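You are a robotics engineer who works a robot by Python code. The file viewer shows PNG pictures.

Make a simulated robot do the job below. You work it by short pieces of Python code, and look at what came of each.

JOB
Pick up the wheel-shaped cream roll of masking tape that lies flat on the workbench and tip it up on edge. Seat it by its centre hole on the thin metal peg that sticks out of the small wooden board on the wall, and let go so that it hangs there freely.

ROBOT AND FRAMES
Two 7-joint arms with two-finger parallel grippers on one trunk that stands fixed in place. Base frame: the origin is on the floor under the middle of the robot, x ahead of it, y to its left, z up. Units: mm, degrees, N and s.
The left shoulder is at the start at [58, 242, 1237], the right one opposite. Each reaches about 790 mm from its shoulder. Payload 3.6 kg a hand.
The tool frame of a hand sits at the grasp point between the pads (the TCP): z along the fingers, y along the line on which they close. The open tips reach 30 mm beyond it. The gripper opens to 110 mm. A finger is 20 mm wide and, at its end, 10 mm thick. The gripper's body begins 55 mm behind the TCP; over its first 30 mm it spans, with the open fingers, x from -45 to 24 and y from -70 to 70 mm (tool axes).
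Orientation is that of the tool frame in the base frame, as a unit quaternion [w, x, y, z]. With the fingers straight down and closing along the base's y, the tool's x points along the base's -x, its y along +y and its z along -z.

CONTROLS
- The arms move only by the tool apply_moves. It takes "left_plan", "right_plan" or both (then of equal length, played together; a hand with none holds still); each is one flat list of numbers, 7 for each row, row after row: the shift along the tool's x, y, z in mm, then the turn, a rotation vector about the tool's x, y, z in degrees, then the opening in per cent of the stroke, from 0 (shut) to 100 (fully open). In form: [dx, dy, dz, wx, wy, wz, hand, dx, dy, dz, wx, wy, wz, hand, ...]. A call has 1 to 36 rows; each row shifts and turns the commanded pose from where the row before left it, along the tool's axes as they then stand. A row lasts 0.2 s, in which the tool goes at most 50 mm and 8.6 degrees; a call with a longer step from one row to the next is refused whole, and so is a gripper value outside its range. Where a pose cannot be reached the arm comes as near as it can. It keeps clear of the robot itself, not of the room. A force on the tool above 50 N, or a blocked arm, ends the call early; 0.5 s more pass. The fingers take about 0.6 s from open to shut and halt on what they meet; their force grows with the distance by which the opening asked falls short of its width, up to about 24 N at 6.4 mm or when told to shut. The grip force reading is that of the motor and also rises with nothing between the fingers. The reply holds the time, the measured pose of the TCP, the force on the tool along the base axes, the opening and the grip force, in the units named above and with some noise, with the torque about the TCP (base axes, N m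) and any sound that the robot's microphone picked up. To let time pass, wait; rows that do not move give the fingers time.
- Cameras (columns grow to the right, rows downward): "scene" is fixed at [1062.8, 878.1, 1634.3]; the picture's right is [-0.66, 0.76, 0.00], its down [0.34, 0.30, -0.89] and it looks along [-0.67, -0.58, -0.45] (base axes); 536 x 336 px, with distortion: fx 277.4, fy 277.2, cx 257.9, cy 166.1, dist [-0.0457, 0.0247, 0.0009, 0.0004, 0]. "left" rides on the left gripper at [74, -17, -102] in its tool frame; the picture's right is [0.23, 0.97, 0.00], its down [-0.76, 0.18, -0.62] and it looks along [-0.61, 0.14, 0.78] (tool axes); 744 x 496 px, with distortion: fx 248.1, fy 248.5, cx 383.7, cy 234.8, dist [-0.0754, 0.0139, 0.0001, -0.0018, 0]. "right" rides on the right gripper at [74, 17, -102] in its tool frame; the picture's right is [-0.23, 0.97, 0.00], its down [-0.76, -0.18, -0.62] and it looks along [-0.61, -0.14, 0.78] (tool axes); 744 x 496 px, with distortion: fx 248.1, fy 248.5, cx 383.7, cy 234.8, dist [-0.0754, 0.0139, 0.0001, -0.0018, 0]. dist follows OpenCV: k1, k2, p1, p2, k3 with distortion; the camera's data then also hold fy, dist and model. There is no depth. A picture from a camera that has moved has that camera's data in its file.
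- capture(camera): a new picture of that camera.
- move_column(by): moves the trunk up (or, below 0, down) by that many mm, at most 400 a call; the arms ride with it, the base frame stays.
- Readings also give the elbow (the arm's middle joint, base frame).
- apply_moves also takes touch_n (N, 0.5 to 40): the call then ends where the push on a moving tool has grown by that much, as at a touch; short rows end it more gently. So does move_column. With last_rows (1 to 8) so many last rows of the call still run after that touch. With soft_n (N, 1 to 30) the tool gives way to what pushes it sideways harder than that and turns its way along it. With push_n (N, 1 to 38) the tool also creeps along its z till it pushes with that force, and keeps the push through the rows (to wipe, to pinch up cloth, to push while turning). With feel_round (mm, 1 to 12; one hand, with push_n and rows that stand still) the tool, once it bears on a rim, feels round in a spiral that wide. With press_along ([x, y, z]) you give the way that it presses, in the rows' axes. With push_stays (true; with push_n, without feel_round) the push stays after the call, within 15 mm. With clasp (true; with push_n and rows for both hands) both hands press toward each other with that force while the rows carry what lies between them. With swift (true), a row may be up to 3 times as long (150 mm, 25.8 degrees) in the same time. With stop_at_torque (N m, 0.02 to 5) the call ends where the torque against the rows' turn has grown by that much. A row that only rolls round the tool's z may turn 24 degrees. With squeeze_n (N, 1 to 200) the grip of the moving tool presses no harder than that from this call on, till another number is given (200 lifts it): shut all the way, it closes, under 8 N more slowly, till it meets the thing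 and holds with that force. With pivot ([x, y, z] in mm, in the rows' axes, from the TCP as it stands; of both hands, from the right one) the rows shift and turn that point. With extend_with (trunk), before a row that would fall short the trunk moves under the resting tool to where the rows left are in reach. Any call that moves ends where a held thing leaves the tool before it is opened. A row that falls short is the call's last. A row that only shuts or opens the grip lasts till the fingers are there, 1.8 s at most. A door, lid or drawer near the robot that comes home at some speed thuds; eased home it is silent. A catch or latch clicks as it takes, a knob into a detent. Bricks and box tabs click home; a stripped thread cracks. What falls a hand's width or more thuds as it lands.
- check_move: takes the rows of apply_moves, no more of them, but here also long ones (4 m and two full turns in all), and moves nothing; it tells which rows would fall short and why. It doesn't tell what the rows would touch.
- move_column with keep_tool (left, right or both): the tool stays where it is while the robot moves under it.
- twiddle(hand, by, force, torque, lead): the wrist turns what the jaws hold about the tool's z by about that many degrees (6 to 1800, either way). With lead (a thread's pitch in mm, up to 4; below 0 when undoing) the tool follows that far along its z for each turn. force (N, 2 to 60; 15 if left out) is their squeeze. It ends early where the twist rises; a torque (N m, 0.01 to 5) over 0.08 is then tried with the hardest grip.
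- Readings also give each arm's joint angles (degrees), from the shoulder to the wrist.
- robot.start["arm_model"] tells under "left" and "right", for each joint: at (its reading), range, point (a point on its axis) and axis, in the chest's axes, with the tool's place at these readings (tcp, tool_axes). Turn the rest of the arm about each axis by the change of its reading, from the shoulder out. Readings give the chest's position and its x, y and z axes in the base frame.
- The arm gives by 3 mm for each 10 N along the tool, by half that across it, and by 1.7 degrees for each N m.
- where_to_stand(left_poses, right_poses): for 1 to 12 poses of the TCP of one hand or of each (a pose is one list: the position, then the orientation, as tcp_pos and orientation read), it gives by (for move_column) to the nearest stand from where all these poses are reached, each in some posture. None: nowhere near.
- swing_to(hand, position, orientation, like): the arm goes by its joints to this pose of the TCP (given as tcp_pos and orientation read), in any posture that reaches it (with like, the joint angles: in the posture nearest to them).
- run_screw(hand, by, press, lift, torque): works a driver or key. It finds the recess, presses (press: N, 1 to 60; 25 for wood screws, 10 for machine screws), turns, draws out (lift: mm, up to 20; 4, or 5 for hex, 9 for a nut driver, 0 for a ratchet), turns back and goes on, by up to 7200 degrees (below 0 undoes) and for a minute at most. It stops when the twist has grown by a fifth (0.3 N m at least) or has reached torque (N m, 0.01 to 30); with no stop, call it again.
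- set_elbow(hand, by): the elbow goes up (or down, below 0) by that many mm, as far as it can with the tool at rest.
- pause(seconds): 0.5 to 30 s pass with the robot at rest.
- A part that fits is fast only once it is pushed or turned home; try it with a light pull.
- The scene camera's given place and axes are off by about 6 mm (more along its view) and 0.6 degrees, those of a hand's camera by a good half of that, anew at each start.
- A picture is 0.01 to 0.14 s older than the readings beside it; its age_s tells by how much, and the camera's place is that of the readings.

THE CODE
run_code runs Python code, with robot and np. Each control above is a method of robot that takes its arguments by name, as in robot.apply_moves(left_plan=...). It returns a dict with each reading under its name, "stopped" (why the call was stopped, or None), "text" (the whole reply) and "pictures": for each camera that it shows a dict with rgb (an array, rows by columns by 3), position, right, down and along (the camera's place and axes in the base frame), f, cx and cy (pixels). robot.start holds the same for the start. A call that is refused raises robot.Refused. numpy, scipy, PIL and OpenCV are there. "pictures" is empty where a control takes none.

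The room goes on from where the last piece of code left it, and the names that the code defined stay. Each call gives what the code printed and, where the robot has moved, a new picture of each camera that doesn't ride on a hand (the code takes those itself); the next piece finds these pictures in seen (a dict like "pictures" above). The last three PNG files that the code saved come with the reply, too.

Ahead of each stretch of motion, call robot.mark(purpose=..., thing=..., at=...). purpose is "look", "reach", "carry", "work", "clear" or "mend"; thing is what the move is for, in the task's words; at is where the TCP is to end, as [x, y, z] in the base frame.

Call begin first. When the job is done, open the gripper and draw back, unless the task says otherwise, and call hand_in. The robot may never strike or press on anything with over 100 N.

Request:
begin()

```text
The code runs in /workdir/runs/start0.
clock: 0.0
left_tcp_pos: [255.5, 396.4, 1463.8]
left_orientation: [0.0, 0.001, 1.0, 0.0]
left_wrist_force: [0.6, 0.3, -0.7]
left_ft_torque: [-0.03, -0.01, 0.0]
left_gripper_width: 110.1
left_grasp_force: 0.1
left_joint angles: [154.9, -20.9, 81.5, 83.3, -41.9, 163.4, 23.5]
left_elbow: [212.4, 157.9, 1498.0]
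right_tcp_pos: [-6.6, -253.5, 461.7]
right_orientation: [0.007, -0.162, 0.987, -0.002]
right_wrist_force: [-1.5, -1.9, 0.1]
right_ft_torque: [-0.01, -0.03, 0.11]
right_gripper_width: 110.1
right_grasp_force: 0.1
right_joint angles: [-17.2, 4.6, -11.5, 35.5, 0.0, -12.7, 0.0]
right_elbow: [-38.7, -260.2, 938.1]
trunk travel left (down, up): [-352.0, 411.0]
chest position: [38.6, 0.1, 1239.2]
chest axes: [[0.9945, 0.0, -0.1049], [0.0, 1.0, 0.0], [0.1049, 0.0, 0.9945]]
at 0 s; pictures: scene
```

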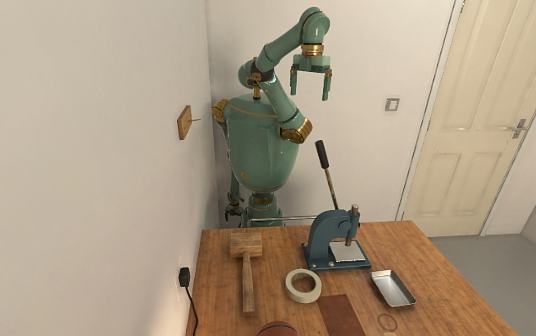

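```python
from PIL import Image
import cv2
print(robot.start.keys())
for k,v in robot.start.items():
    if k not in('pictures','text'): print(k,v)
P={}
for c in ['scene','left','right']:
    r=robot.capture(camera=c)
    p=r['pictures'][c]; P[c]=p
    print(c,{k:v for k,v in p.items() if k!='rgb'})
    im=Image.fromarray(p['rgb'])
    s=3 if c=='scene' else 2
    im.resize((im.width*s,im.height*s),Image.LANCZOS).save(c+'.png')
```

```text
dict_keys(['stopped', 'text', 'clock', 'left_tcp_pos', 'left_orientation', 'left_wrist_force', 'left_ft_torque', 'left_gripper_width', 'left_grasp_force', 'left_joint angles', 'left_elbow', 'right_tcp_pos', 'right_orientation', 'right_wrist_force', 'right_ft_torque', 'right_gripper_width', 'right_grasp_force', 'right_joint angles', 'right_elbow', 'trunk travel left (down, up)', 'chest position', 'chest axes', 'pictures', 'arm_model'])
stopped None
clock 0.0
left_tcp_pos [255.5, 396.4, 1463.8]
left_orientation [0.0, 0.001, 1.0, 0.0]
left_wrist_force [0.6, 0.3, -0.7]
left_ft_torque [-0.03, -0.01, 0.0]
left_gripper_width 110.1
left_grasp_force 0.1
left_joint angles [154.9, -20.9, 81.5, 83.3, -41.9, 163.4, 23.5]
left_elbow [212.4, 157.9, 1498.0]
right_tcp_pos [-6.6, -253.5, 461.7]
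right_orientation [0.007, -0.162, 0.987, -0.002]
right_wrist_force [-1.5, -1.9, 0.1]
right_ft_torque [-0.01, -0.03, 0.11]
right_gripper_width 110.1
right_grasp_force 0.1
right_joint angles [-17.2, 4.6, -11.5, 35.5, 0.0, -12.7, 0.0]
right_elbow [-38.7, -260.2, 938.1]
trunk travel left (down, up) [-352.0, 411.0]
chest position [38.6, 0.1, 1239.2]
chest axes [[0.9945, 0.0, -0.1049], [0.0, 1.0, 0.0], [0.1049, 0.0, 0.9945]]
arm_model {'left': {'at': [154.89, -20.89, 81.53, 83.28, -41.87, 163.42, 23.49], 'range': [[-66.0, 170.0], [-23.0, 147.0], [-147.0, 147.0], [2.0, 144.0], [-164.0, 164.0], [-164.0, 164.0], [-172.0, 172.0]], 'point': [[19.8, 173.7, 0.2], [19.8, 241.8, 0.2], [56.9, 208.4, 79.4], [143.9, 157.4, 275.3], [161.1, 224.7, 342.6], [173.4, 396.3, 436.2], [179.1, 396.3, 381.5]], 'axis': [[0.0, -1.0, 0.0], [-0.9055, 0.0, 0.4243], [-0.3964, 0.3566, -0.846], [-0.918, -0.1376, 0.3721], [-0.0625, -0.876, -0.4782], [-0.3968, -0.7941, 0.4605], [-0.1053, -0.0006, 0.9944]], 'slides': [False, False, False, False, False, False, False], 'tcp': [193.4, 396.4, 247.3], 'tool_axes': [[-0.9944, 0.0012, -0.1052], [0.0011, 1.0, 0.0007], [0.1053, 0.0006, -0.9944]]}, 'right': {'at': [-17.22, 4.6, -11.46, 35.49, -0.02, -12.65, -0.02], 'range': [[-66.0, 170.0], [-23.0, 147.0], [-147.0, 147.0], [2.0, 144.0], [-164.0, 164.0], [-164.0, 164.0], [-172.0, 172.0]], 'point': [[19.8, -173.6, 0.2], [19.8, -241.7, 0.2], [-7.8, -249.2, -88.9], [-45.1, -260.9, -305.7], [-44.5, -262.4, -402.4], [14.3, -252.7, -588.9], [21.0, -252.8, -643.5]], 'axis': [[0.0, -1.0, 0.0], [-0.9552, 0.0, 0.296], [-0.295, -0.0803, -0.9521], [0.213, -0.9769, 0.0164], [0.3005, 0.0495, -0.9525], [0.3351, -0.8211, -0.4621], [0.1209, -0.0011, -0.9927]], 'slides': [False, False, False, False, False, False, False], 'tcp': [37.3, -253.0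, -777.5], 'tool_axes': [[-0.9405, -0.32, -0.1142], [-0.3175, 0.9474, -0.0398], [0.1209, -0.0011, -0.9927]]}}
scene {'position': array([1062.8,  878.1, 1634.3]), 'right': array([-0.6556,  0.7551,  0.    ]), 'down': array([ 0.3409,  0.296 , -0.8923]), 'along': array([-0.6738, -0.585 , -0.4515]), 'f': 277.4, 'cx': 257.9, 'cy': 166.1, 'fy': 277.2, 'dist': array([-0.0457,  0.0247,  0.0009,  0.0004,  0.    ]), 'model': 'radial', 'age_s': 0.038}
left {'position': array([ 182. ,  378.3, 1565.2]), 'right': array([-0.2264,  0.974 ,  0.001 ]), 'down': array([0.7616, 0.1764, 0.6236]), 'along': array([ 0.6072,  0.1419, -0.7817]), 'f': 248.1, 'cx': 383.7, 'cy': 234.8, 'fy': 248.5, 'dist': array([-0.0754,  0.0139,  0.0001, -0.0018,  0.    ]), 'model': 'radial', 'age_s': 0.025}
right {'position': array([ -84.1, -259.8,  562.4]), 'right': array([-0.0958,  0.9953, -0.0028]), 'down': array([0.7689, 0.0759, 0.6349]), 'along': array([ 0.6322,  0.0587, -0.7726]), 'f': 248.1, 'cx': 383.7, 'cy': 234.8, 'fy': 248.5, 'dist': array([-0.0754,  0.0139,  0.0001, -0.0018,  0.    ]), 'model': 'radial', 'age_s': 0.034}
at 0 s; pictures: scene.png, left.png, right.png
```

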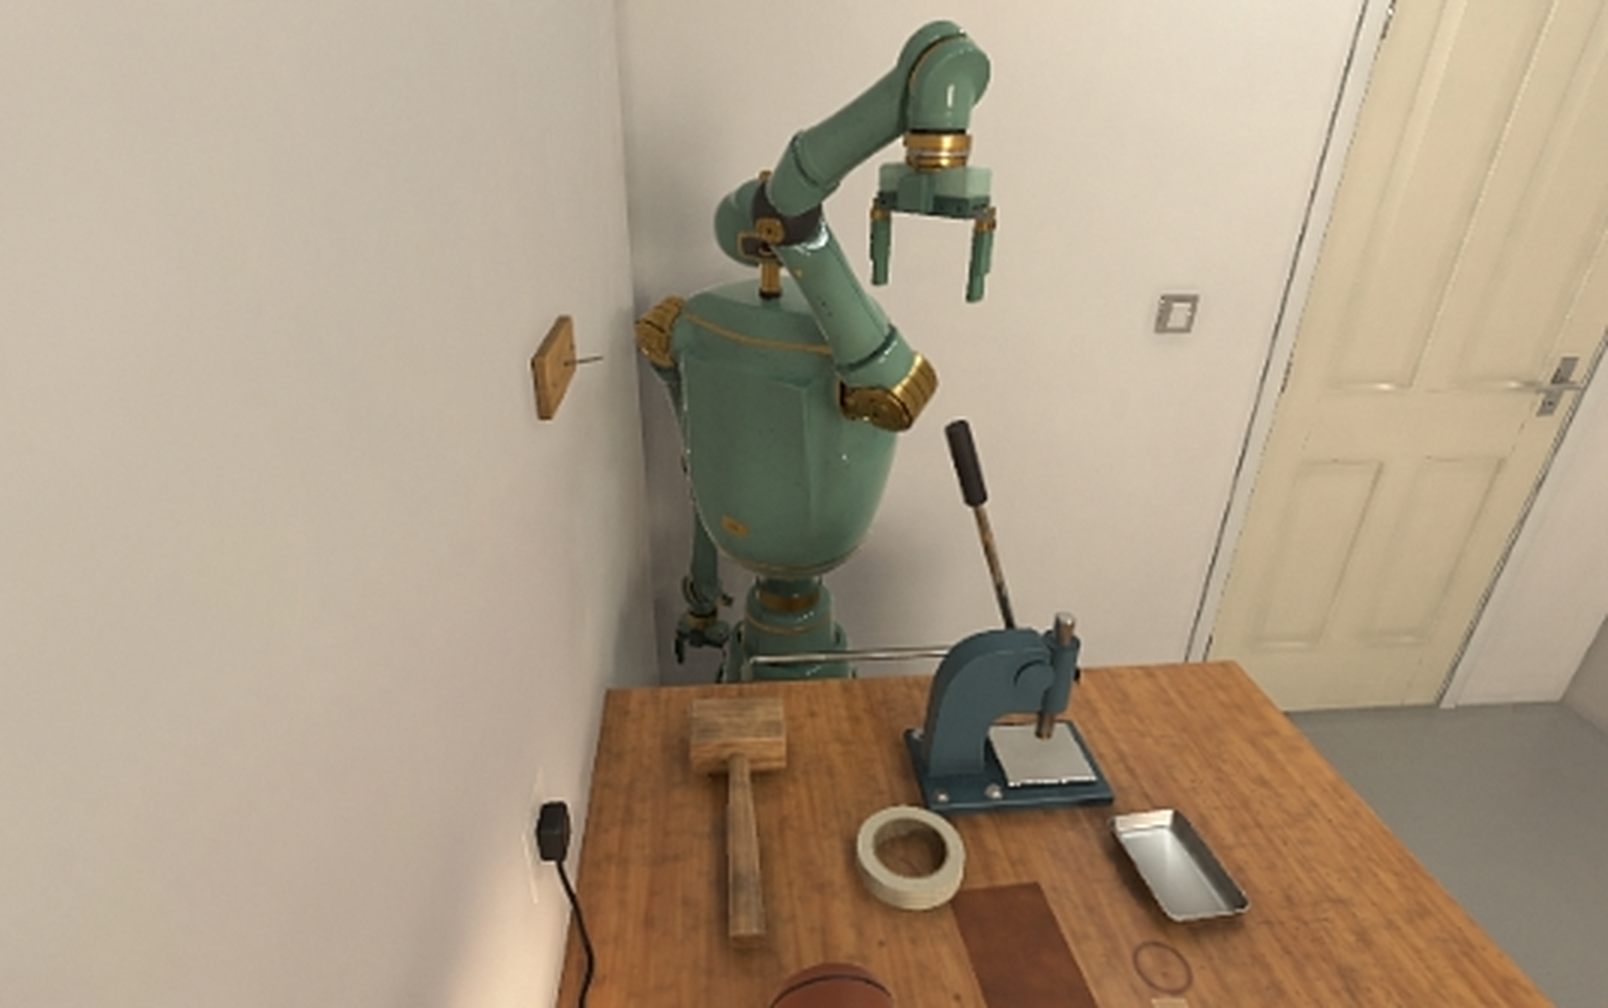

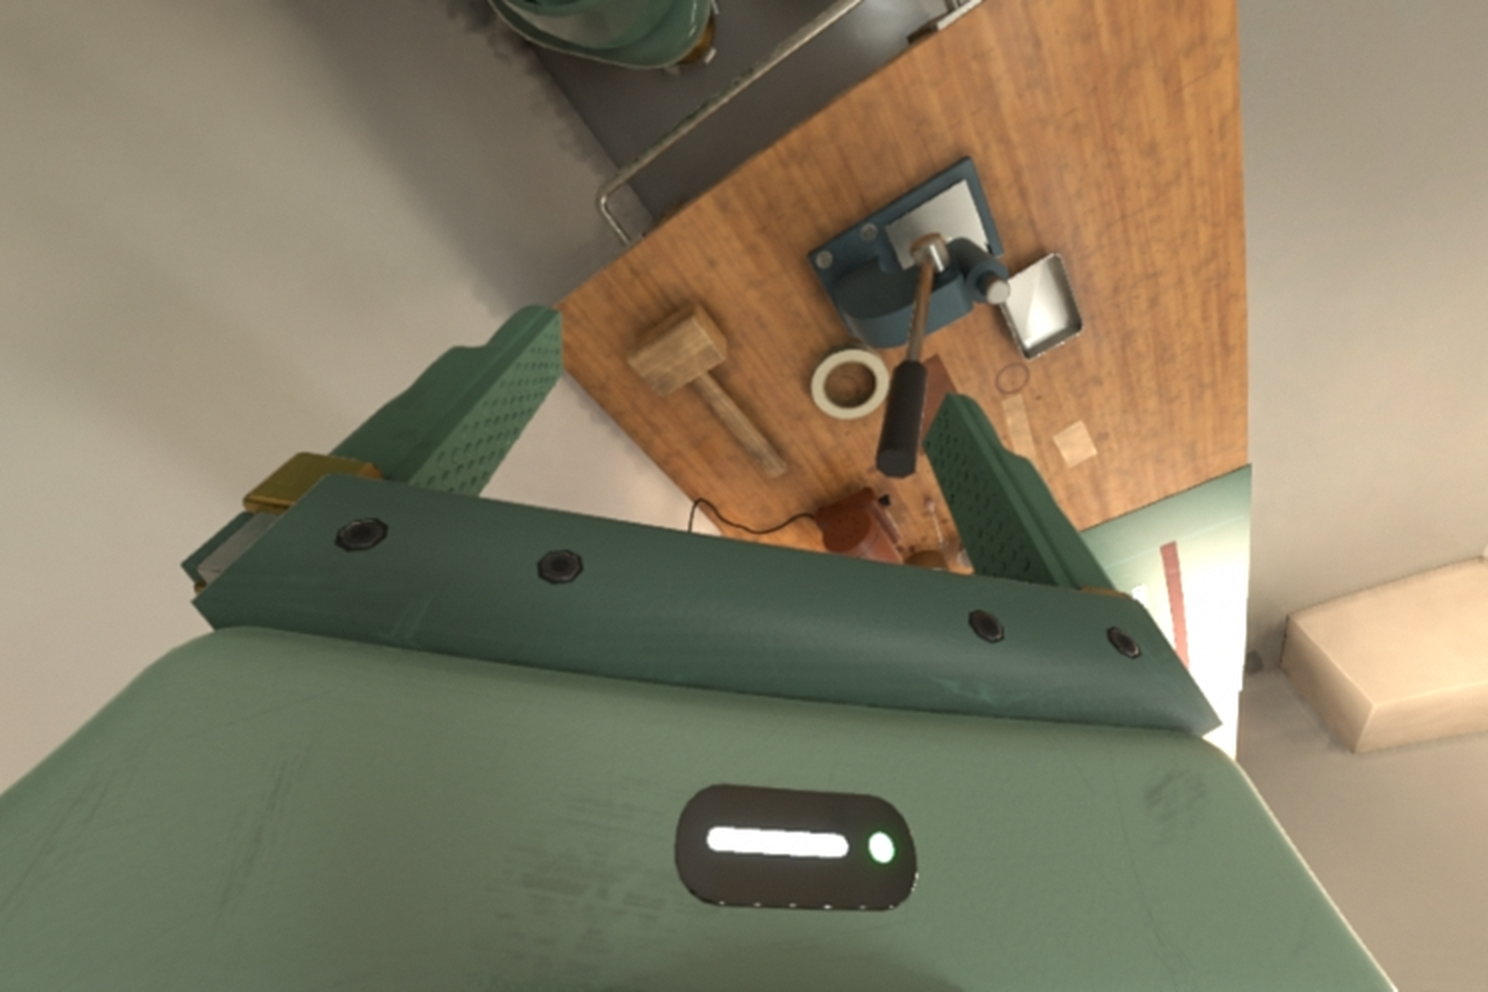

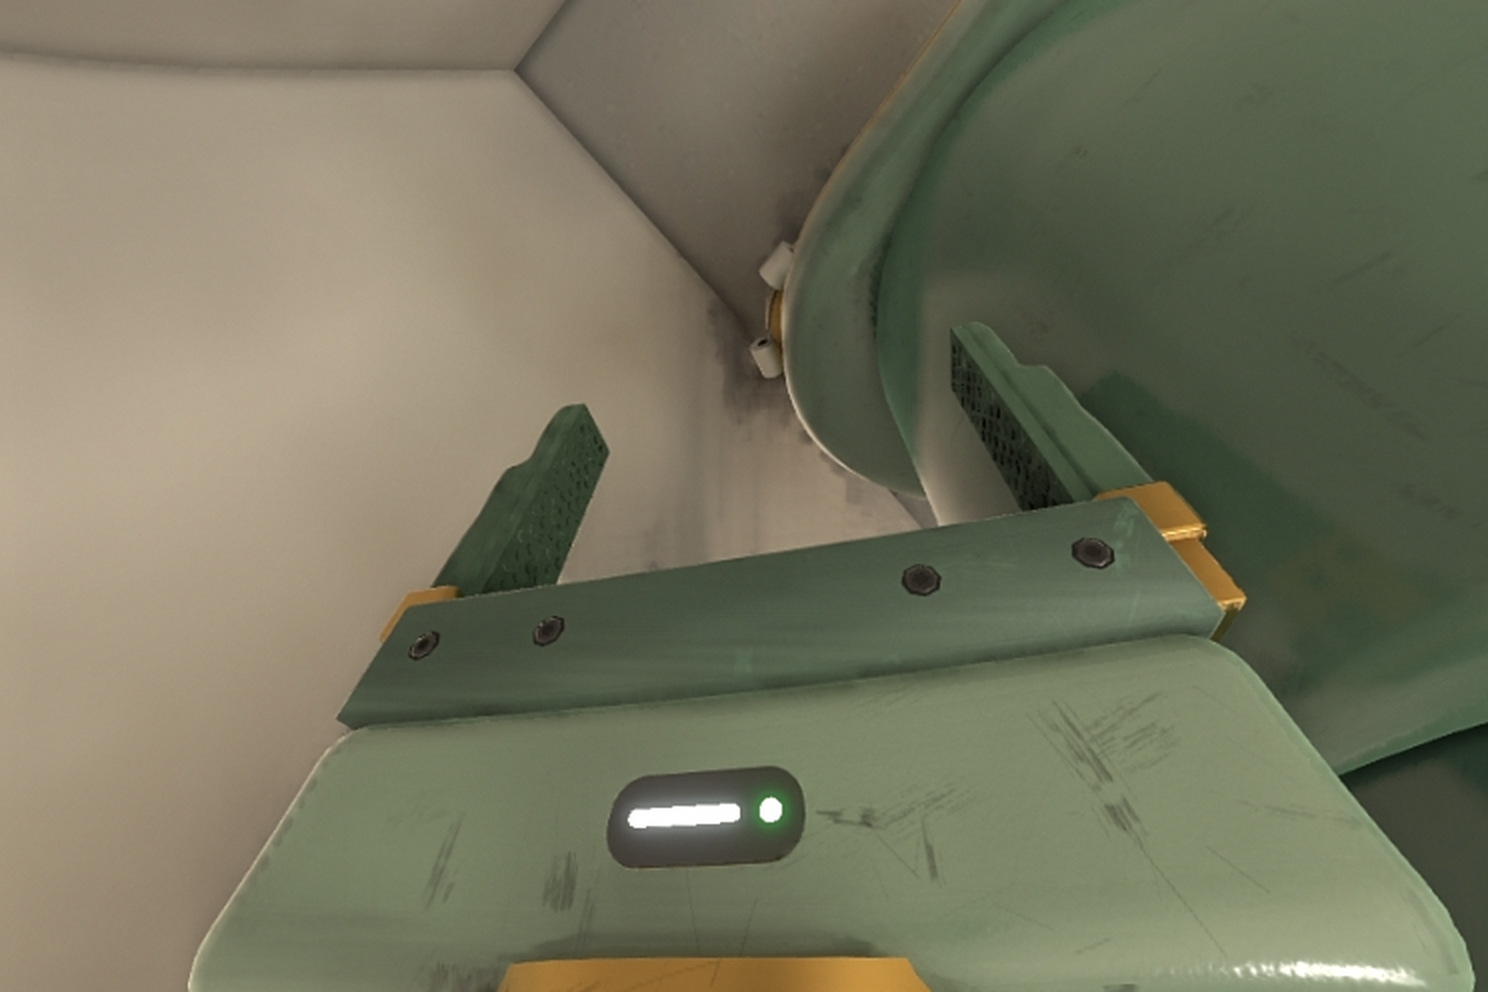

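```python
from scipy.spatial.transform import Rotation as Rot
from PIL import ImageDraw
def cap(c,n=6):
    ps=[robot.capture(camera=c)['pictures'][c] for i in range(n)]
    p=dict(ps[-1]); p['rgb']=np.mean([q['rgb'].astype(float) for q in ps],0).round().astype(np.uint8)
    for k in ['position','right','down','along']: p[k]=np.mean([q[k] for q in ps],0)
    return p
def KR(p):
    K=np.array([[p['f'],0,p['cx']],[0,p['fy'],p['cy']],[0,0,1.]])
    R=np.array([p['right'],p['down'],p['along']],float)
    u,s,vt=np.linalg.svd(R); R=u@vt
    return K,R
def ray(p,uv):
    K,R=KR(p)
    x=cv2.undistortPointsIter(np.array([[uv]],float),K,np.array(p['dist'],float),None,None,(3,100,1e-10))[0,0]
    d=R.T@np.array([x[0],x[1],1]); return np.array(p['position'],float),d/np.linalg.norm(d)
def proj(p,X):
    K,R=KR(p); X=np.atleast_2d(np.array(X,float))
    Xc=(X-p['position'])@R.T
    return cv2.projectPoints(Xc,np.zeros(3),np.zeros(3),K,np.array(p['dist'],float))[0][:,0]
def tri(*obs):
    A=np.zeros((3,3));b=np.zeros(3);rs=[]
    for p,uv in obs:
        o,d=ray(p,uv);M=np.eye(3)-np.outer(d,d);A+=M;b+=M@o;rs.append((o,M))
    X=np.linalg.solve(A,b)
    return X.round(1),[round(float(np.linalg.norm(M@(X-o))),1) for o,M in rs]
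def onz(p,uv,z):
    o,d=ray(p,uv); return o+d*(z-o[2])/d[2]
def crop(p,box,s,name,pts=None,step=10):
    x0,y0,x1,y1=box
    im=Image.fromarray(p['rgb']).crop(box).resize(((x1-x0)*s,(y1-y0)*s),Image.BICUBIC)
    d=ImageDraw.Draw(im)
    for x in range((x0//step+1)*step,x1,step):
        X=(x-x0+.5)*s; d.line([X,0,X,8],fill=(0,255,255)); d.text((X+2,8),str(x),fill=(0,255,255))
    for y in range((y0//step+1)*step,y1,step):
        Y=(y-y0+.5)*s; d.line([0,Y,8,Y],fill=(0,255,255)); d.text((10,Y-5),str(y),fill=(0,255,255))
    if pts is not None:
        for u,v in pts:
            X=(u-x0+.5)*s;Y=(v-y0+.5)*s; d.ellipse([X-1.5,Y-1.5,X+1.5,Y+1.5],fill=(255,0,0))
    im.save(name)
S0=cap('scene',10); L0=cap('left',10)
crop(S0,(220,130,430,336),6,'a.png')
crop(L0,(300,60,560,260),6,'b.png')
crop(S0,(165,95,215,150),18,'c.png',step=5)
```

```text
at 0 s; pictures: a.png, b.png, c.png
```

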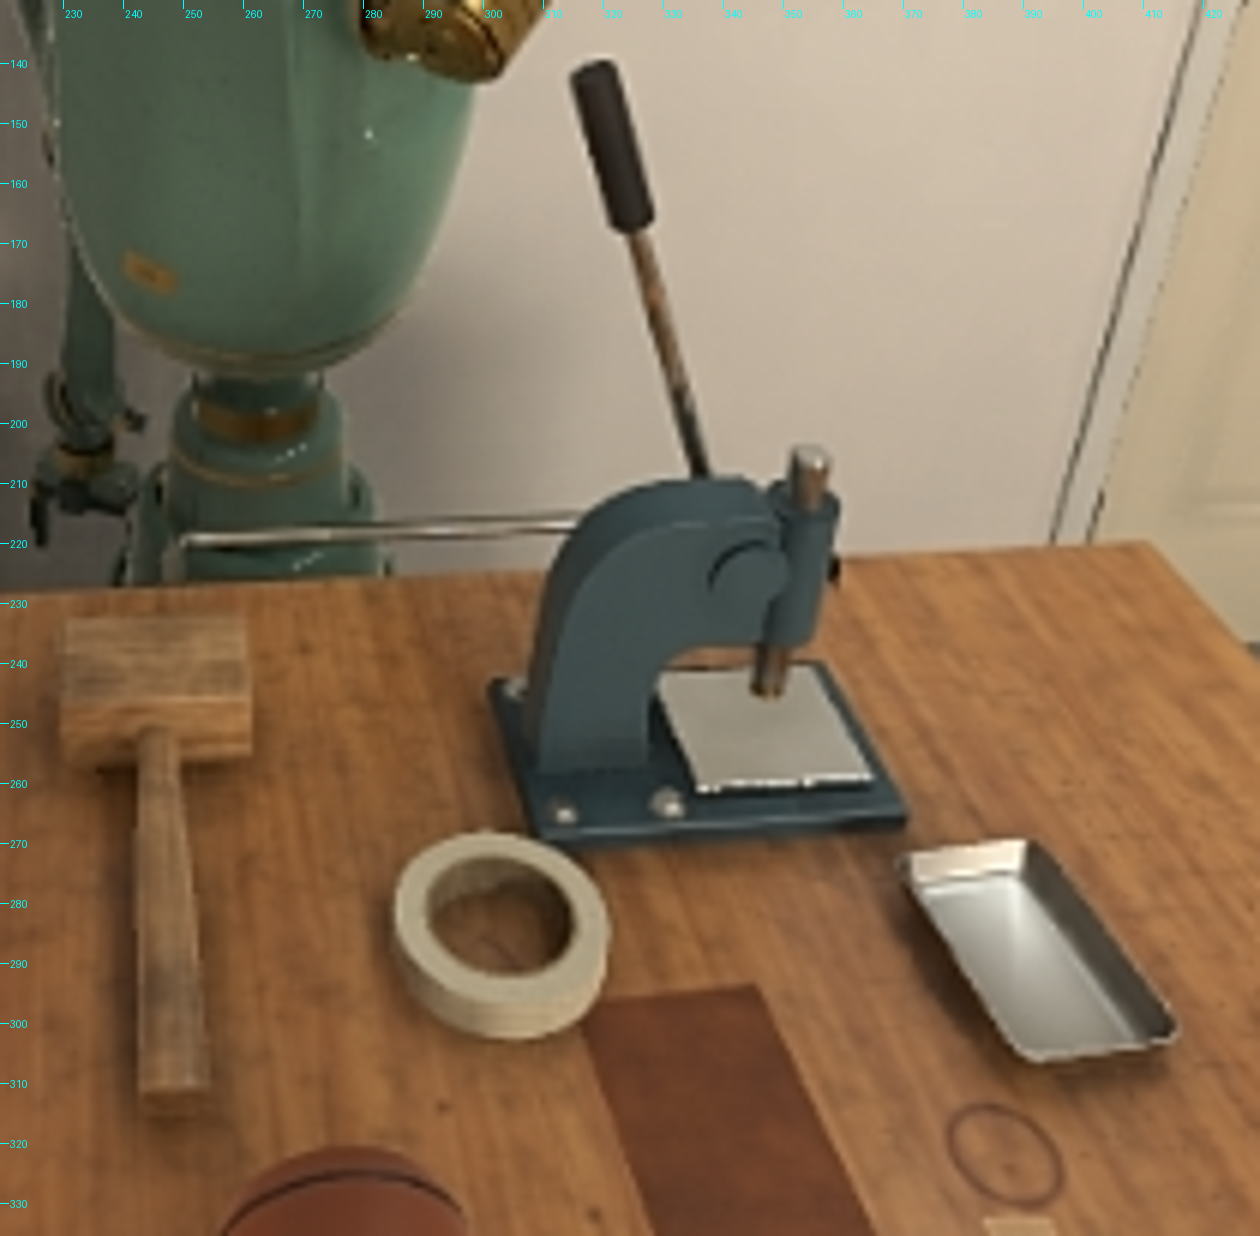

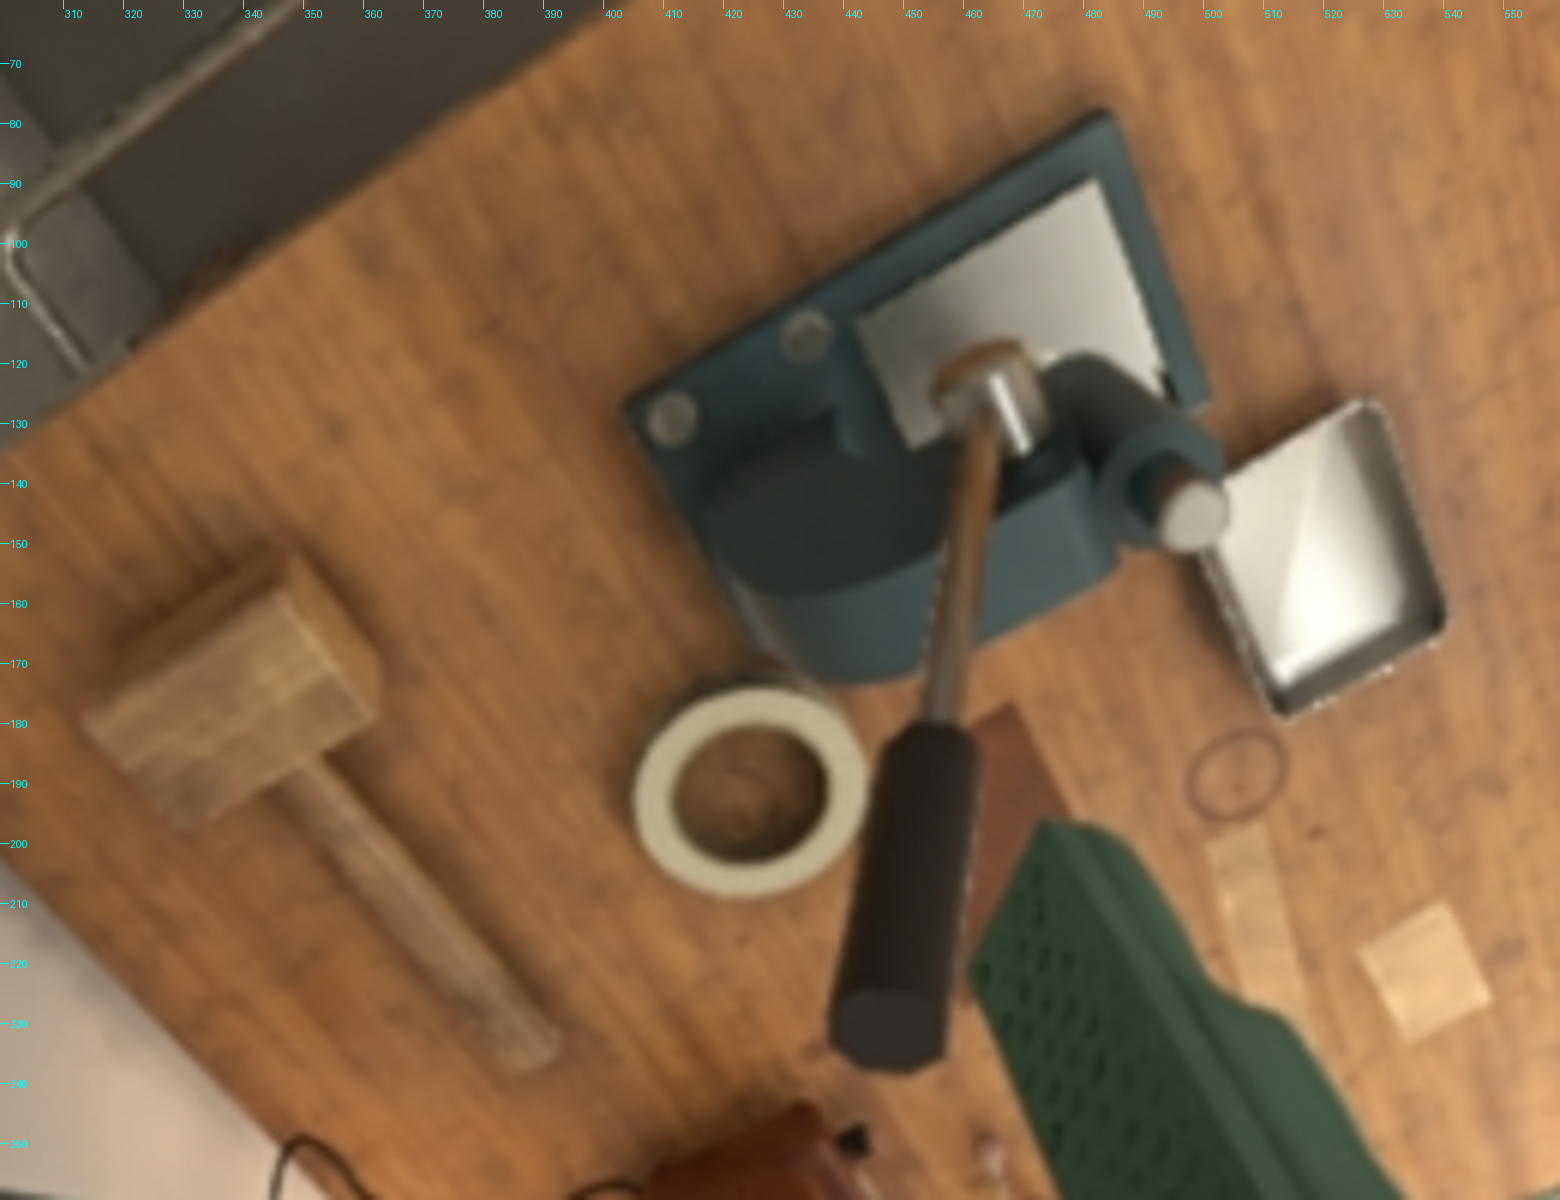

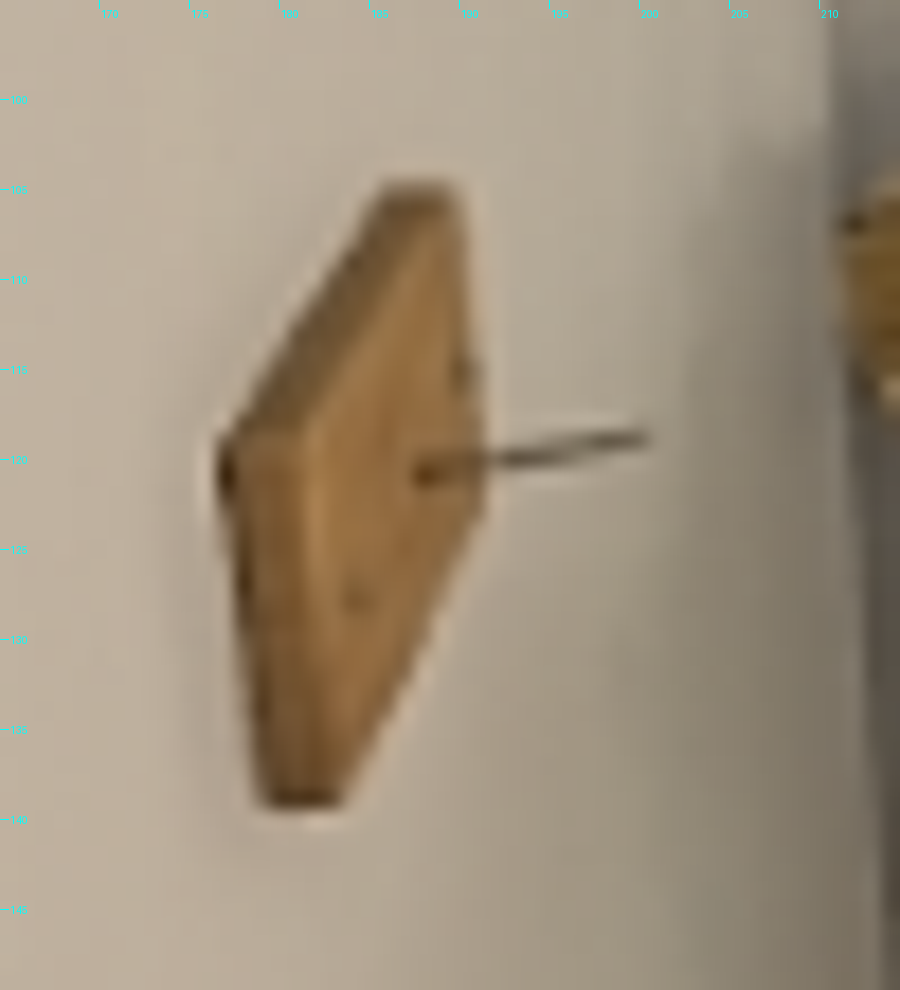

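```python
a=lambda X,Y:(220+X/6-.5,130+Y/6-.5)
b=lambda X,Y:(300+X/6-.5,60+Y/6-.5)
pairs={'tape top':(a(501,915),b(751,792)),
'ring mark':(a(1005,1154),b(1237,775)),
'leather corner':(a(755,984),b(1012,702)),
'spot':(a(443,1106),b(742,938)),
'ram top':(a(811,457),b(1196,515)),
'lever top':(a(593,68),b(888,1030)),
'lever grip bottom':(a(632,225),b(935,735)),
'plate c1':(a(812,669),b(1096,180)),
'plate c2':(a(658,675),b(856,320)),
'base c':(a(822,661),b(1110,110)),
'base c2':(a(490,682),b(623,407)),
'base c3':(a(908,817),b(1212,402)),
'mallet end':(a(175,1095),b(540,1058)),
'mallet top c1':(a(246,617),b(285,590)),
'mallet top c2':(a(65,620),b(85,722)),
'mallet top c3':(a(250,697),b(375,715)),
'tray c':(a(1030,1060),b(1285,718)),
'tray c2':(a(1178,1038),b(1447,628)),
'bench corner':((610/3-.5,689/3-.5),(533/2-.5,318/2-.5)),
}
for k,(u,v) in pairs.items(): print(k,tri((S0,u),(L0,v)))
```

```text
tape top (array([503.4, 581. , 907.5]), [1.5, 1.5])
ring mark (array([446.1, 831.9, 883.6]), [0.0, 0.0])
leather corner (array([436.2, 698.4, 884.8]), [0.6, 0.6])
spot (array([601.6, 612.7, 885.2]), [1.8, 1.8])
ram top (array([ 281. ,  624.5, 1104.6]), [0.4, 0.4])
lever top (array([ 347. ,  499.6, 1321.8]), [0.9, 0.9])
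lever grip bottom (array([ 320.9,  520.5, 1229. ]), [0.6, 0.6])
plate c1 (array([210.6, 627.3, 905.4]), [0.2, 0.2])
plate c2 (array([282.9, 554.2, 907.2]), [2.6, 2.6])
base c (array([186.6, 625.6, 894.8]), [0.0, 0.0])
base c2 (array([343.2, 470.6, 893.8]), [1.5, 1.5])
base c3 (array([279. , 719.3, 894. ]), [1.0, 1.0])
mallet end (array([693.1, 519.8, 905.7]), [1.7, 1.7])
mallet top c1 (array([438.3, 344.2, 939.1]), [3.7, 3.7])
mallet top c2 (array([518.2, 263.8, 943.6]), [3.7, 3.7])
mallet top c3 (array([489.4, 392. , 937.1]), [2.9, 2.9])
tray c (array([404.1, 826.1, 903.3]), [0.3, 0.3])
tray c2 (array([342.3, 879. , 902.7]), [1.0, 1.0])
bench corner (array([521.6, 103.7, 872.4]), [1.8, 1.8])
at 0 s; pictures: none, as the robot has not moved
```

```python
def ortho(p,z,x0,x1,y0,y1,s=1.0):
    xs=np.arange(x0,x1,1/s);ys=np.arange(y1,y0,-1/s)
    X,Y=np.meshgrid(xs,ys);W=np.stack([X.ravel(),Y.ravel(),np.full(X.size,z)],1)
    K,R=KR(p);Xc=(W-p['position'])@R.T
    x=Xc[:,0]/Xc[:,2];y=Xc[:,1]/Xc[:,2];r2=x*x+y*y;k1,k2,p1,p2,k3=p['dist']
    f=1+k1*r2+k2*r2*r2
    u=K[0,0]*(x*f+2*p1*x*y+p2*(r2+2*x*x))+K[0,2];v=K[1,1]*(y*f+p1*(r2+2*y*y)+2*p2*x*y)+K[1,2]
    u[Xc[:,2]<=0]=-1
    im=cv2.remap(p['rgb'],u.reshape(X.shape).astype('f4'),v.reshape(X.shape).astype('f4'),cv2.INTER_CUBIC)
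    im=Image.fromarray(im);d=ImageDraw.Draw(im)
    st=100 if s<2 else 20
    for x in range(int(np.ceil(x0/st)*st),x1,st):
        for y in range(int(np.ceil(y0/st)*st),y1,st):
            U=(x-x0)*s;V=(y1-y)*s;d.ellipse([U-1,V-1,U+1,V+1],fill=(0,255,255));d.text((U+2,V),f'{x},{y}',fill=(0,255,255))
    return im
ortho(L0,883,-100,1100,-100,1200).save('a.png')
ortho(S0,883,-100,1100,-100,1200).save('b.png')
A=ortho(L0,907.5,420,590,500,670,5);B=ortho(S0,907.5,420,590,500,670,5)
C=Image.new('RGB',(A.width*2,A.height));C.paste(A,(0,0));C.paste(B,(A.width,0));C.save('c.png')
```

```text
at 0 s; pictures: a.png, b.png, c.png
```

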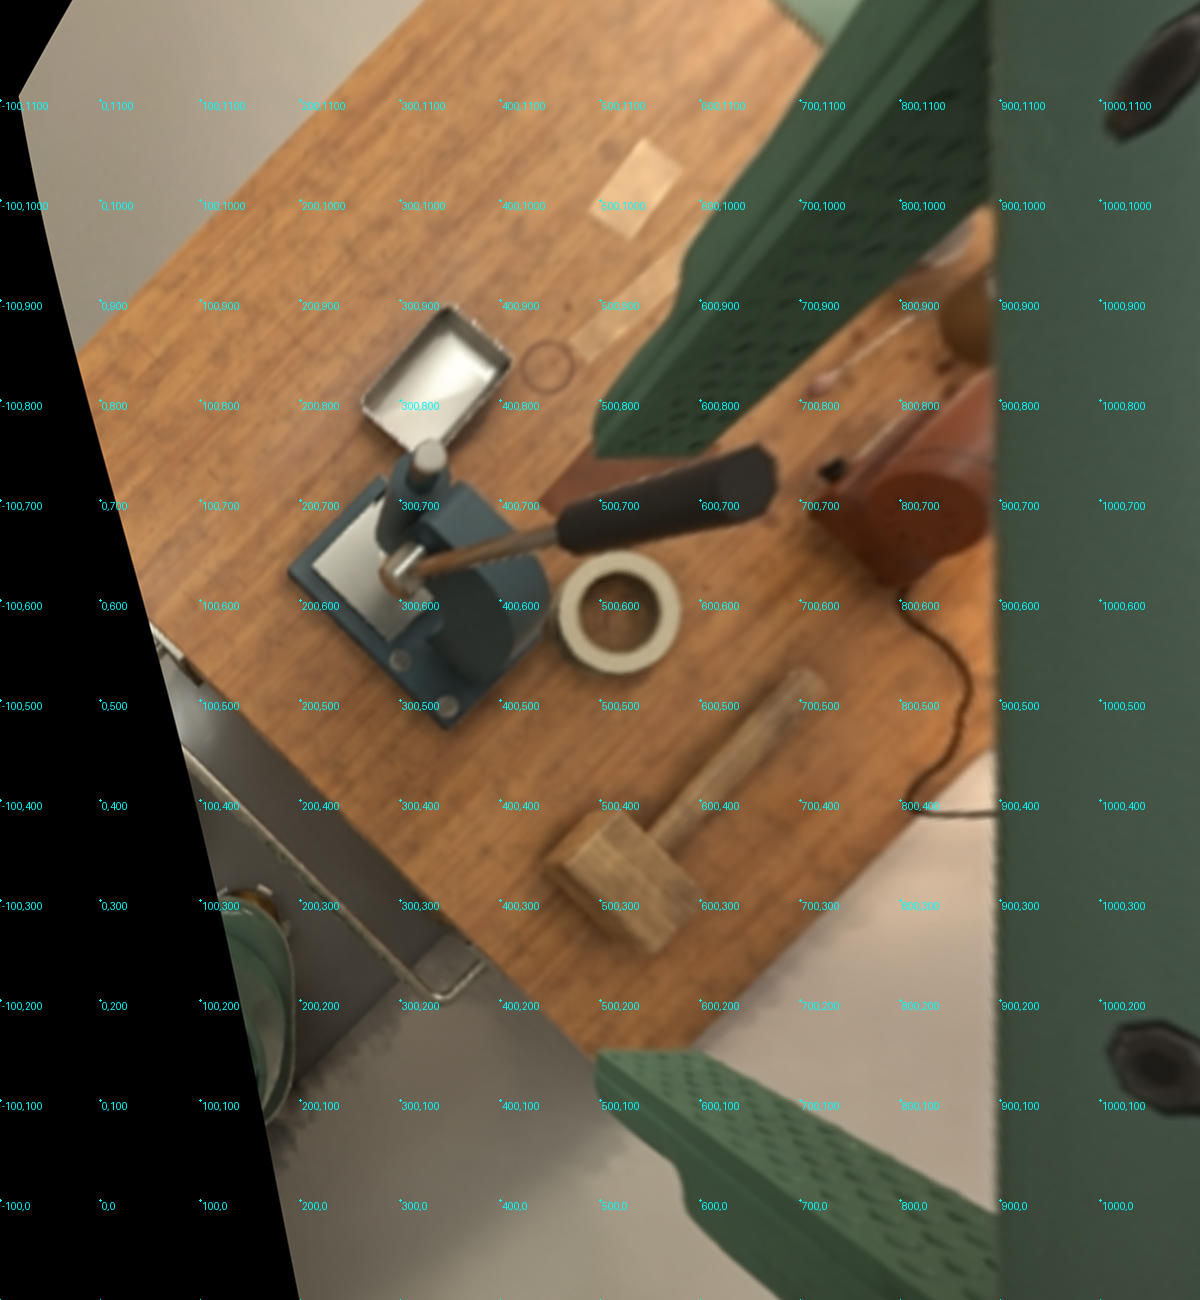

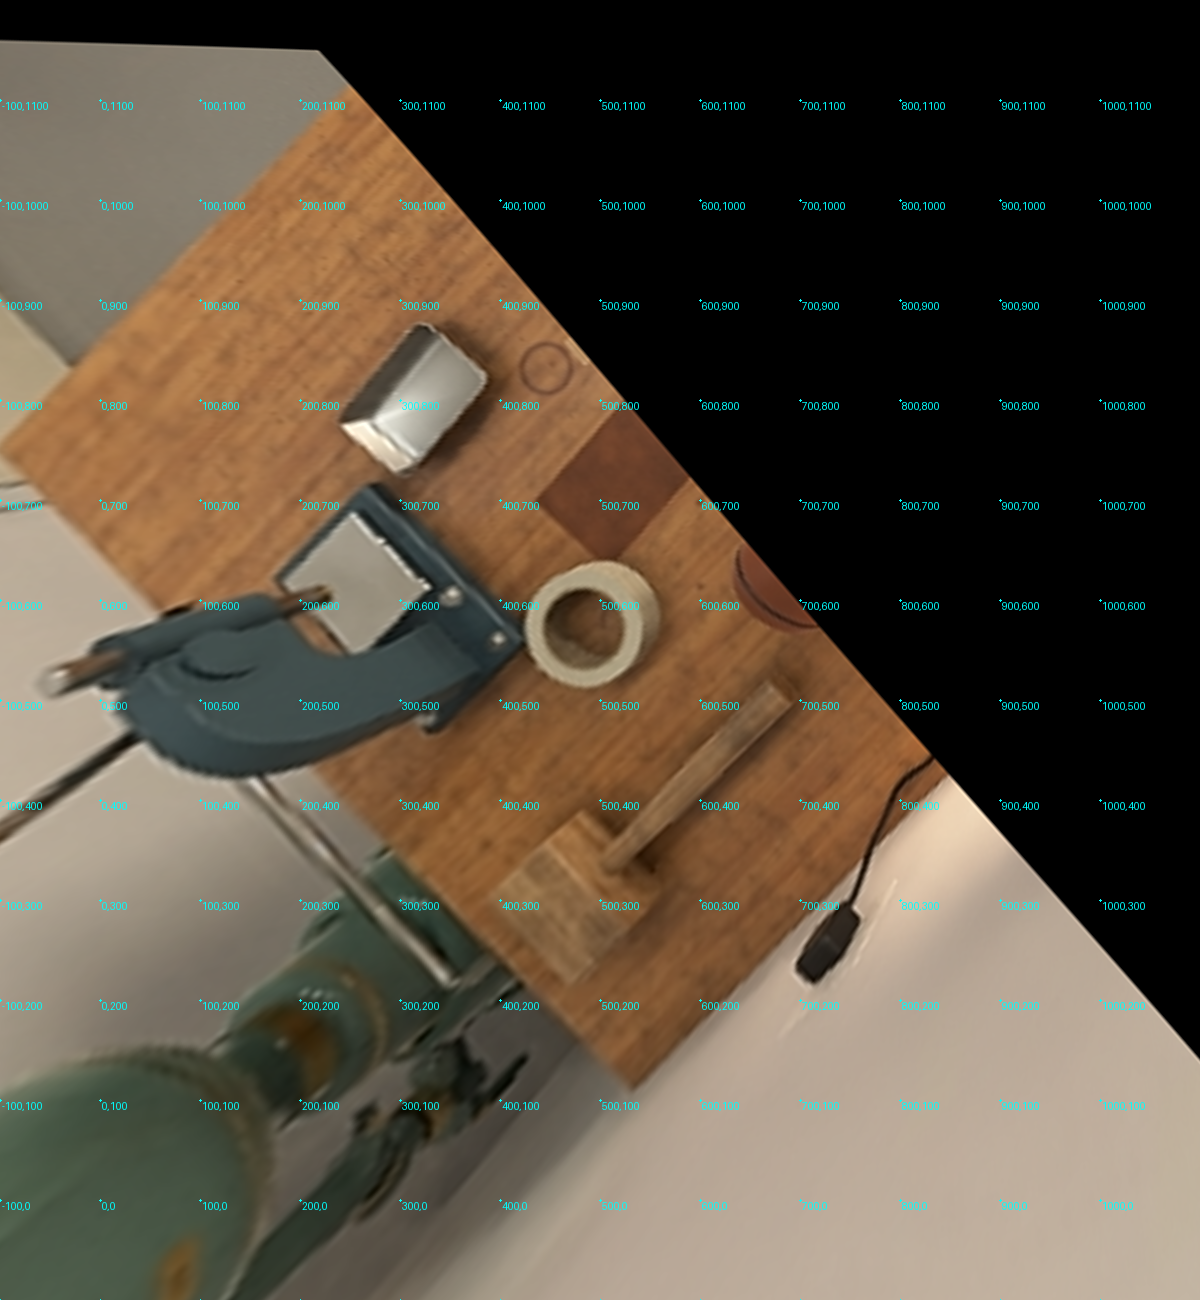

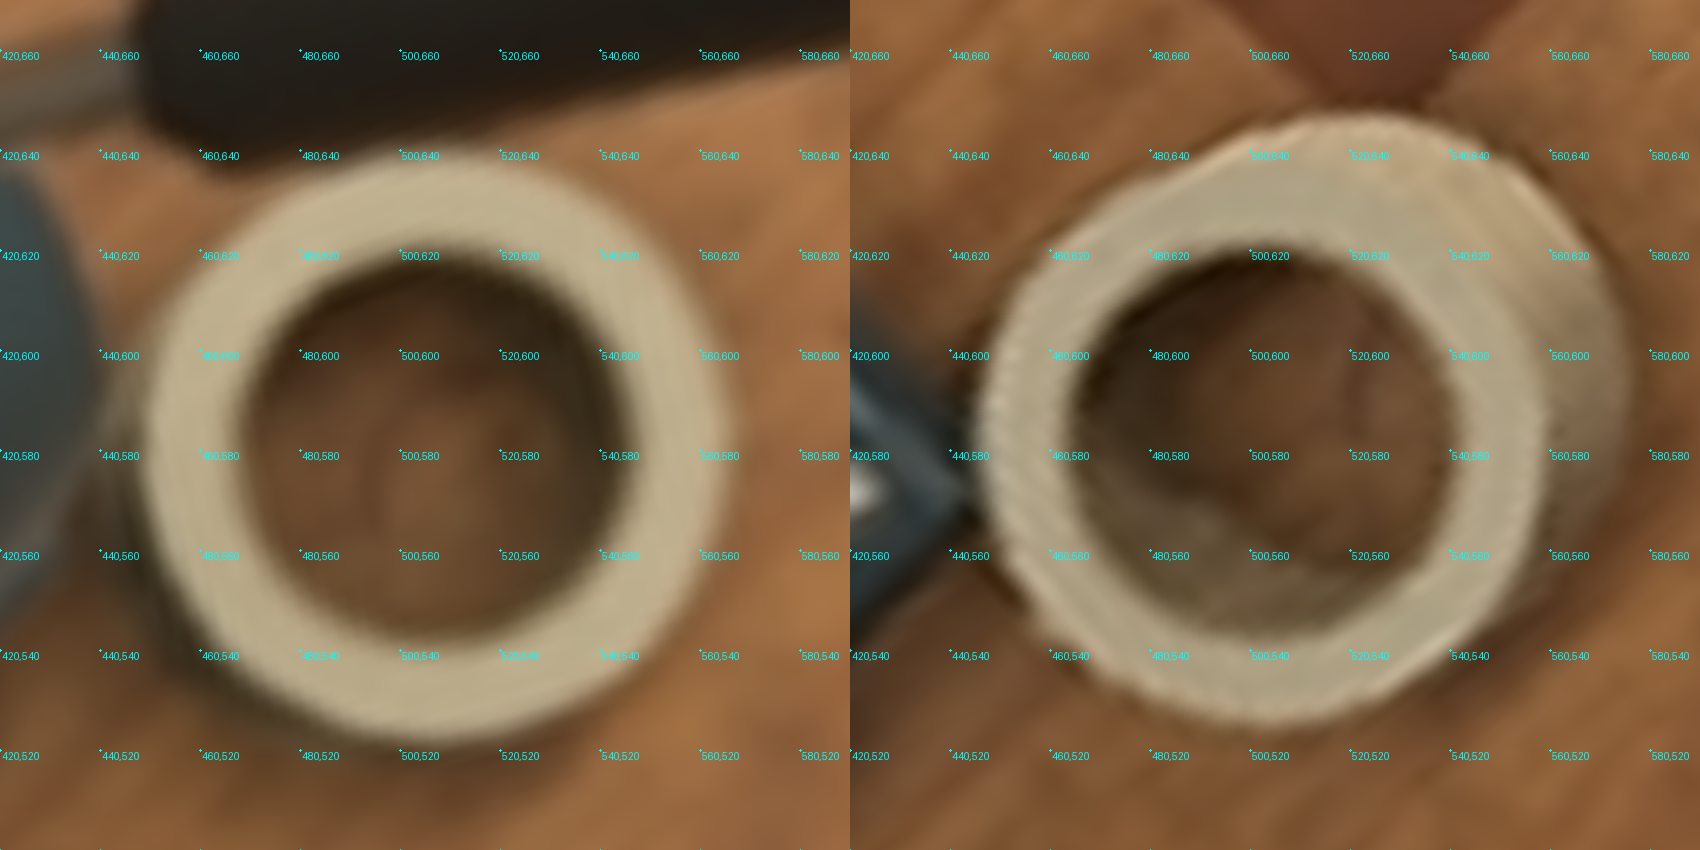

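```python
R0=cap('right',6)
for uv in [(535/2,50/2),(600/2,143/2),(652/2,218/2)]: 
    X=onz(L0,uv,0);print('L',X.round(),(X[1]-X[0])*.7071)
for uv in [(515/2,70/2),(640/2,212/2),(750/2,335/2),(900/2,497/2)]: 
    X=onz(R0,uv,0);print('R',X.round(),(X[1]-X[0])*.7071)
c=lambda X,Y:(165+X/18-.5,95+Y/18-.5)
n=np.array([-.7071,.7071,0]); tt=np.array([.7071,.7071,0])
def onpl(p,uv,n,dd):
    o,d=ray(p,uv);return o+d*(dd-n@o)/(n@d)
for dd in (-290,-305,-320):
    print(dd,[onpl(S0,c(*q),n,dd).round() for q in [(420,474),(305,428),(455,190),(487,510),(343,805)]])
AM=robot.start['arm_model']['left']
q0=np.array(AM['at']);PT=np.array(AM['point']);AX=np.array(AM['axis']);AX/=np.linalg.norm(AX,axis=1)[:,None];RG=np.array(AM['range'])
def chest(r): return np.array(r['chest position']),np.array(r['chest axes']).T
CH=chest(robot.start)
def fk(q,ch=None):
    cp,cR=ch or CH
    R=np.eye(3);t=np.zeros(3);pts=[]
    for i in range(7):
        pts.append(R@PT[i]+t)
        Ri=Rot.from_rotvec(AX[i]*np.radians(q[i]-q0[i])).as_matrix()
        t=t+R@(PT[i]-Ri@PT[i]);R=R@Ri
    pts.append(R@np.array(AM['tcp'])+t)
    return np.array(pts)@cR.T+cp, cR@R@np.array(AM['tool_axes']).T
pp,RR=fk(q0);print(pp.round(),RR.round(3))
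def quat(R):
    x=Rot.from_matrix(R).as_quat();return [float(x[3]),float(x[0]),float(x[1]),float(x[2])]
def Rq(q): return Rot.from_quat([q[1],q[2],q[3],q[0]]).as_matrix()
def Rzy(z,y):
    z=np.array(z,float);z/=np.linalg.norm(z);y=np.array(y,float);y-=z*(y@z);y/=np.linalg.norm(y);return np.stack([np.cross(y,z),y,z],1)
g=[539,548,917]+quat(Rzy([0,0,-1],n))
h=[540,170,1320]+quat(Rzy(-n,tt))
print(robot.where_to_stand(left_poses=[g])['text'])
print(robot.where_to_stand(left_poses=[g,h])['text'])
```

```text
L [ 221. -206.   -0.] -302.1950035356923
L [397. -35.   0.] -305.5939143821762
L [560. 123.   0.] -309.0674631868627
R [ -73. -492.   -0.] -296.35152275479726
R [  42. -383.    0.] -300.59059715391544
R [ 169. -258.    0.] -302.20294794486426
R [410.  -8.   0.] -295.699149388371
-290 [array([ 578.,  168., 1372.]), array([ 641.,  230., 1407.]), array([ 532.,  122., 1405.]), array([ 534.,  124., 1345.]), array([ 645.,  235., 1347.])]
-305 [array([ 532.,  101., 1347.]), array([ 601.,  169., 1386.]), array([ 482.,   51., 1383.]), array([ 484.,   53., 1318.]), array([ 606.,  175., 1320.])]
-320 [array([ 486.,   34., 1322.]), array([ 561.,  109., 1364.]), array([ 432.,  -20., 1362.]), array([ 435.,  -18., 1291.]), array([ 567.,  114., 1293.])]
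[[  58.  174. 1237.]
 [  58.  242. 1237.]
 [ 104.  208. 1312.]
 [ 211.  158. 1498.]
 [ 235.  225. 1563.]
 [ 257.  396. 1655.]
 [ 257.  396. 1600.]
 [ 257.  396. 1465.]] [[-1.     0.001  0.   ]
 [ 0.001  1.     0.001]
 [-0.     0.001 -1.   ]]
by: -300.0
by: -300.0
at 0 s; pictures: scene
```

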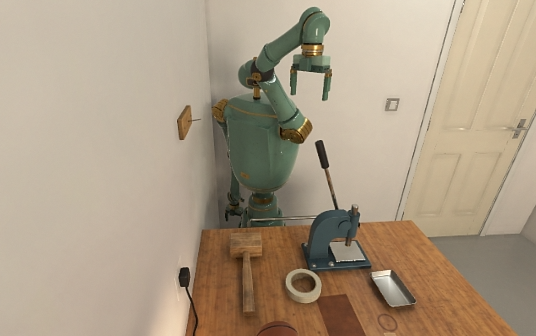

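```python
from scipy.optimize import least_squares
def ik(p,R,qi,ch=None,w=0.002,el=None):
    def f(q):
        pp,RR=fk(q,ch)
        e=[pp[-1]-p,Rot.from_matrix(RR@R.T).as_rotvec()*300,w*(q-qi)]
        if el is not None: e.append(0.01*(pp[3]-el))
        return np.concatenate(e)
    s=least_squares(f,np.clip(qi,RG[:,0]+.6,RG[:,1]-.6),bounds=(RG[:,0]+.5,RG[:,1]-.5),max_nfev=60)
    return s.x,np.linalg.norm(s.fun[:6])
print(np.linalg.norm(pp[3]-pp[1]),np.linalg.norm(pp[5]-pp[3]),np.linalg.norm(pp[7]-pp[5]))
for q4 in (2,10,15,20,25,30,40,50):
    q=q0.copy();q[3]=q4;p_,_=fk(q);print(q4,np.linalg.norm(p_[5]-p_[1]))
TC=np.array([505,582,907.5])
for ang in range(-180,180,45):
    u=np.array([np.cos(np.radians(ang)),np.sin(np.radians(ang)),0])
    p=TC+48*u+[0,0,10]
    out=[]
    for sg in(1,-1):
        out.append(robot.where_to_stand(left_poses=[list(map(float,p))+quat(Rzy([0,0,-1],sg*u))])['text'])
    print(ang,p.round(),np.linalg.norm(p+[0,0,190]-pp[1]).round(),out)
```

```text
313.3804404057363 289.53961173800656 189.95909088741863
2 601.0270482927822
10 602.895461124952
15 602.5739283753306
20 601.1071279272712
25 598.4978633935253
30 594.7511243221483
40 583.8760527257785
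50 568.5651103911448
-180 [457. 582. 918.] 540.0 ['by: -200.0', 'by: -200.0']
-135 [471. 548. 918.] 530.0 ['by: -200.0', 'by: -200.0']
-90 [505. 534. 918.] 549.0 ['by: -200.0', 'by: -200.0']
-45 [539. 548. 918.] 584.0 ['by: -300.0', 'by: -300.0']
0 [553. 582. 918.] 614.0 ['by: -300.0', 'by: -300.0']
45 [539. 616. 918.] 623.0 ['by: -300.0', 'by: -300.0']
90 [505. 630. 918.] 606.0 ['by: -300.0', 'by: -300.0']
135 [471. 616. 918.] 572.0 ['by: -200.0', 'by: -200.0']
at 0 s; pictures: scene
```

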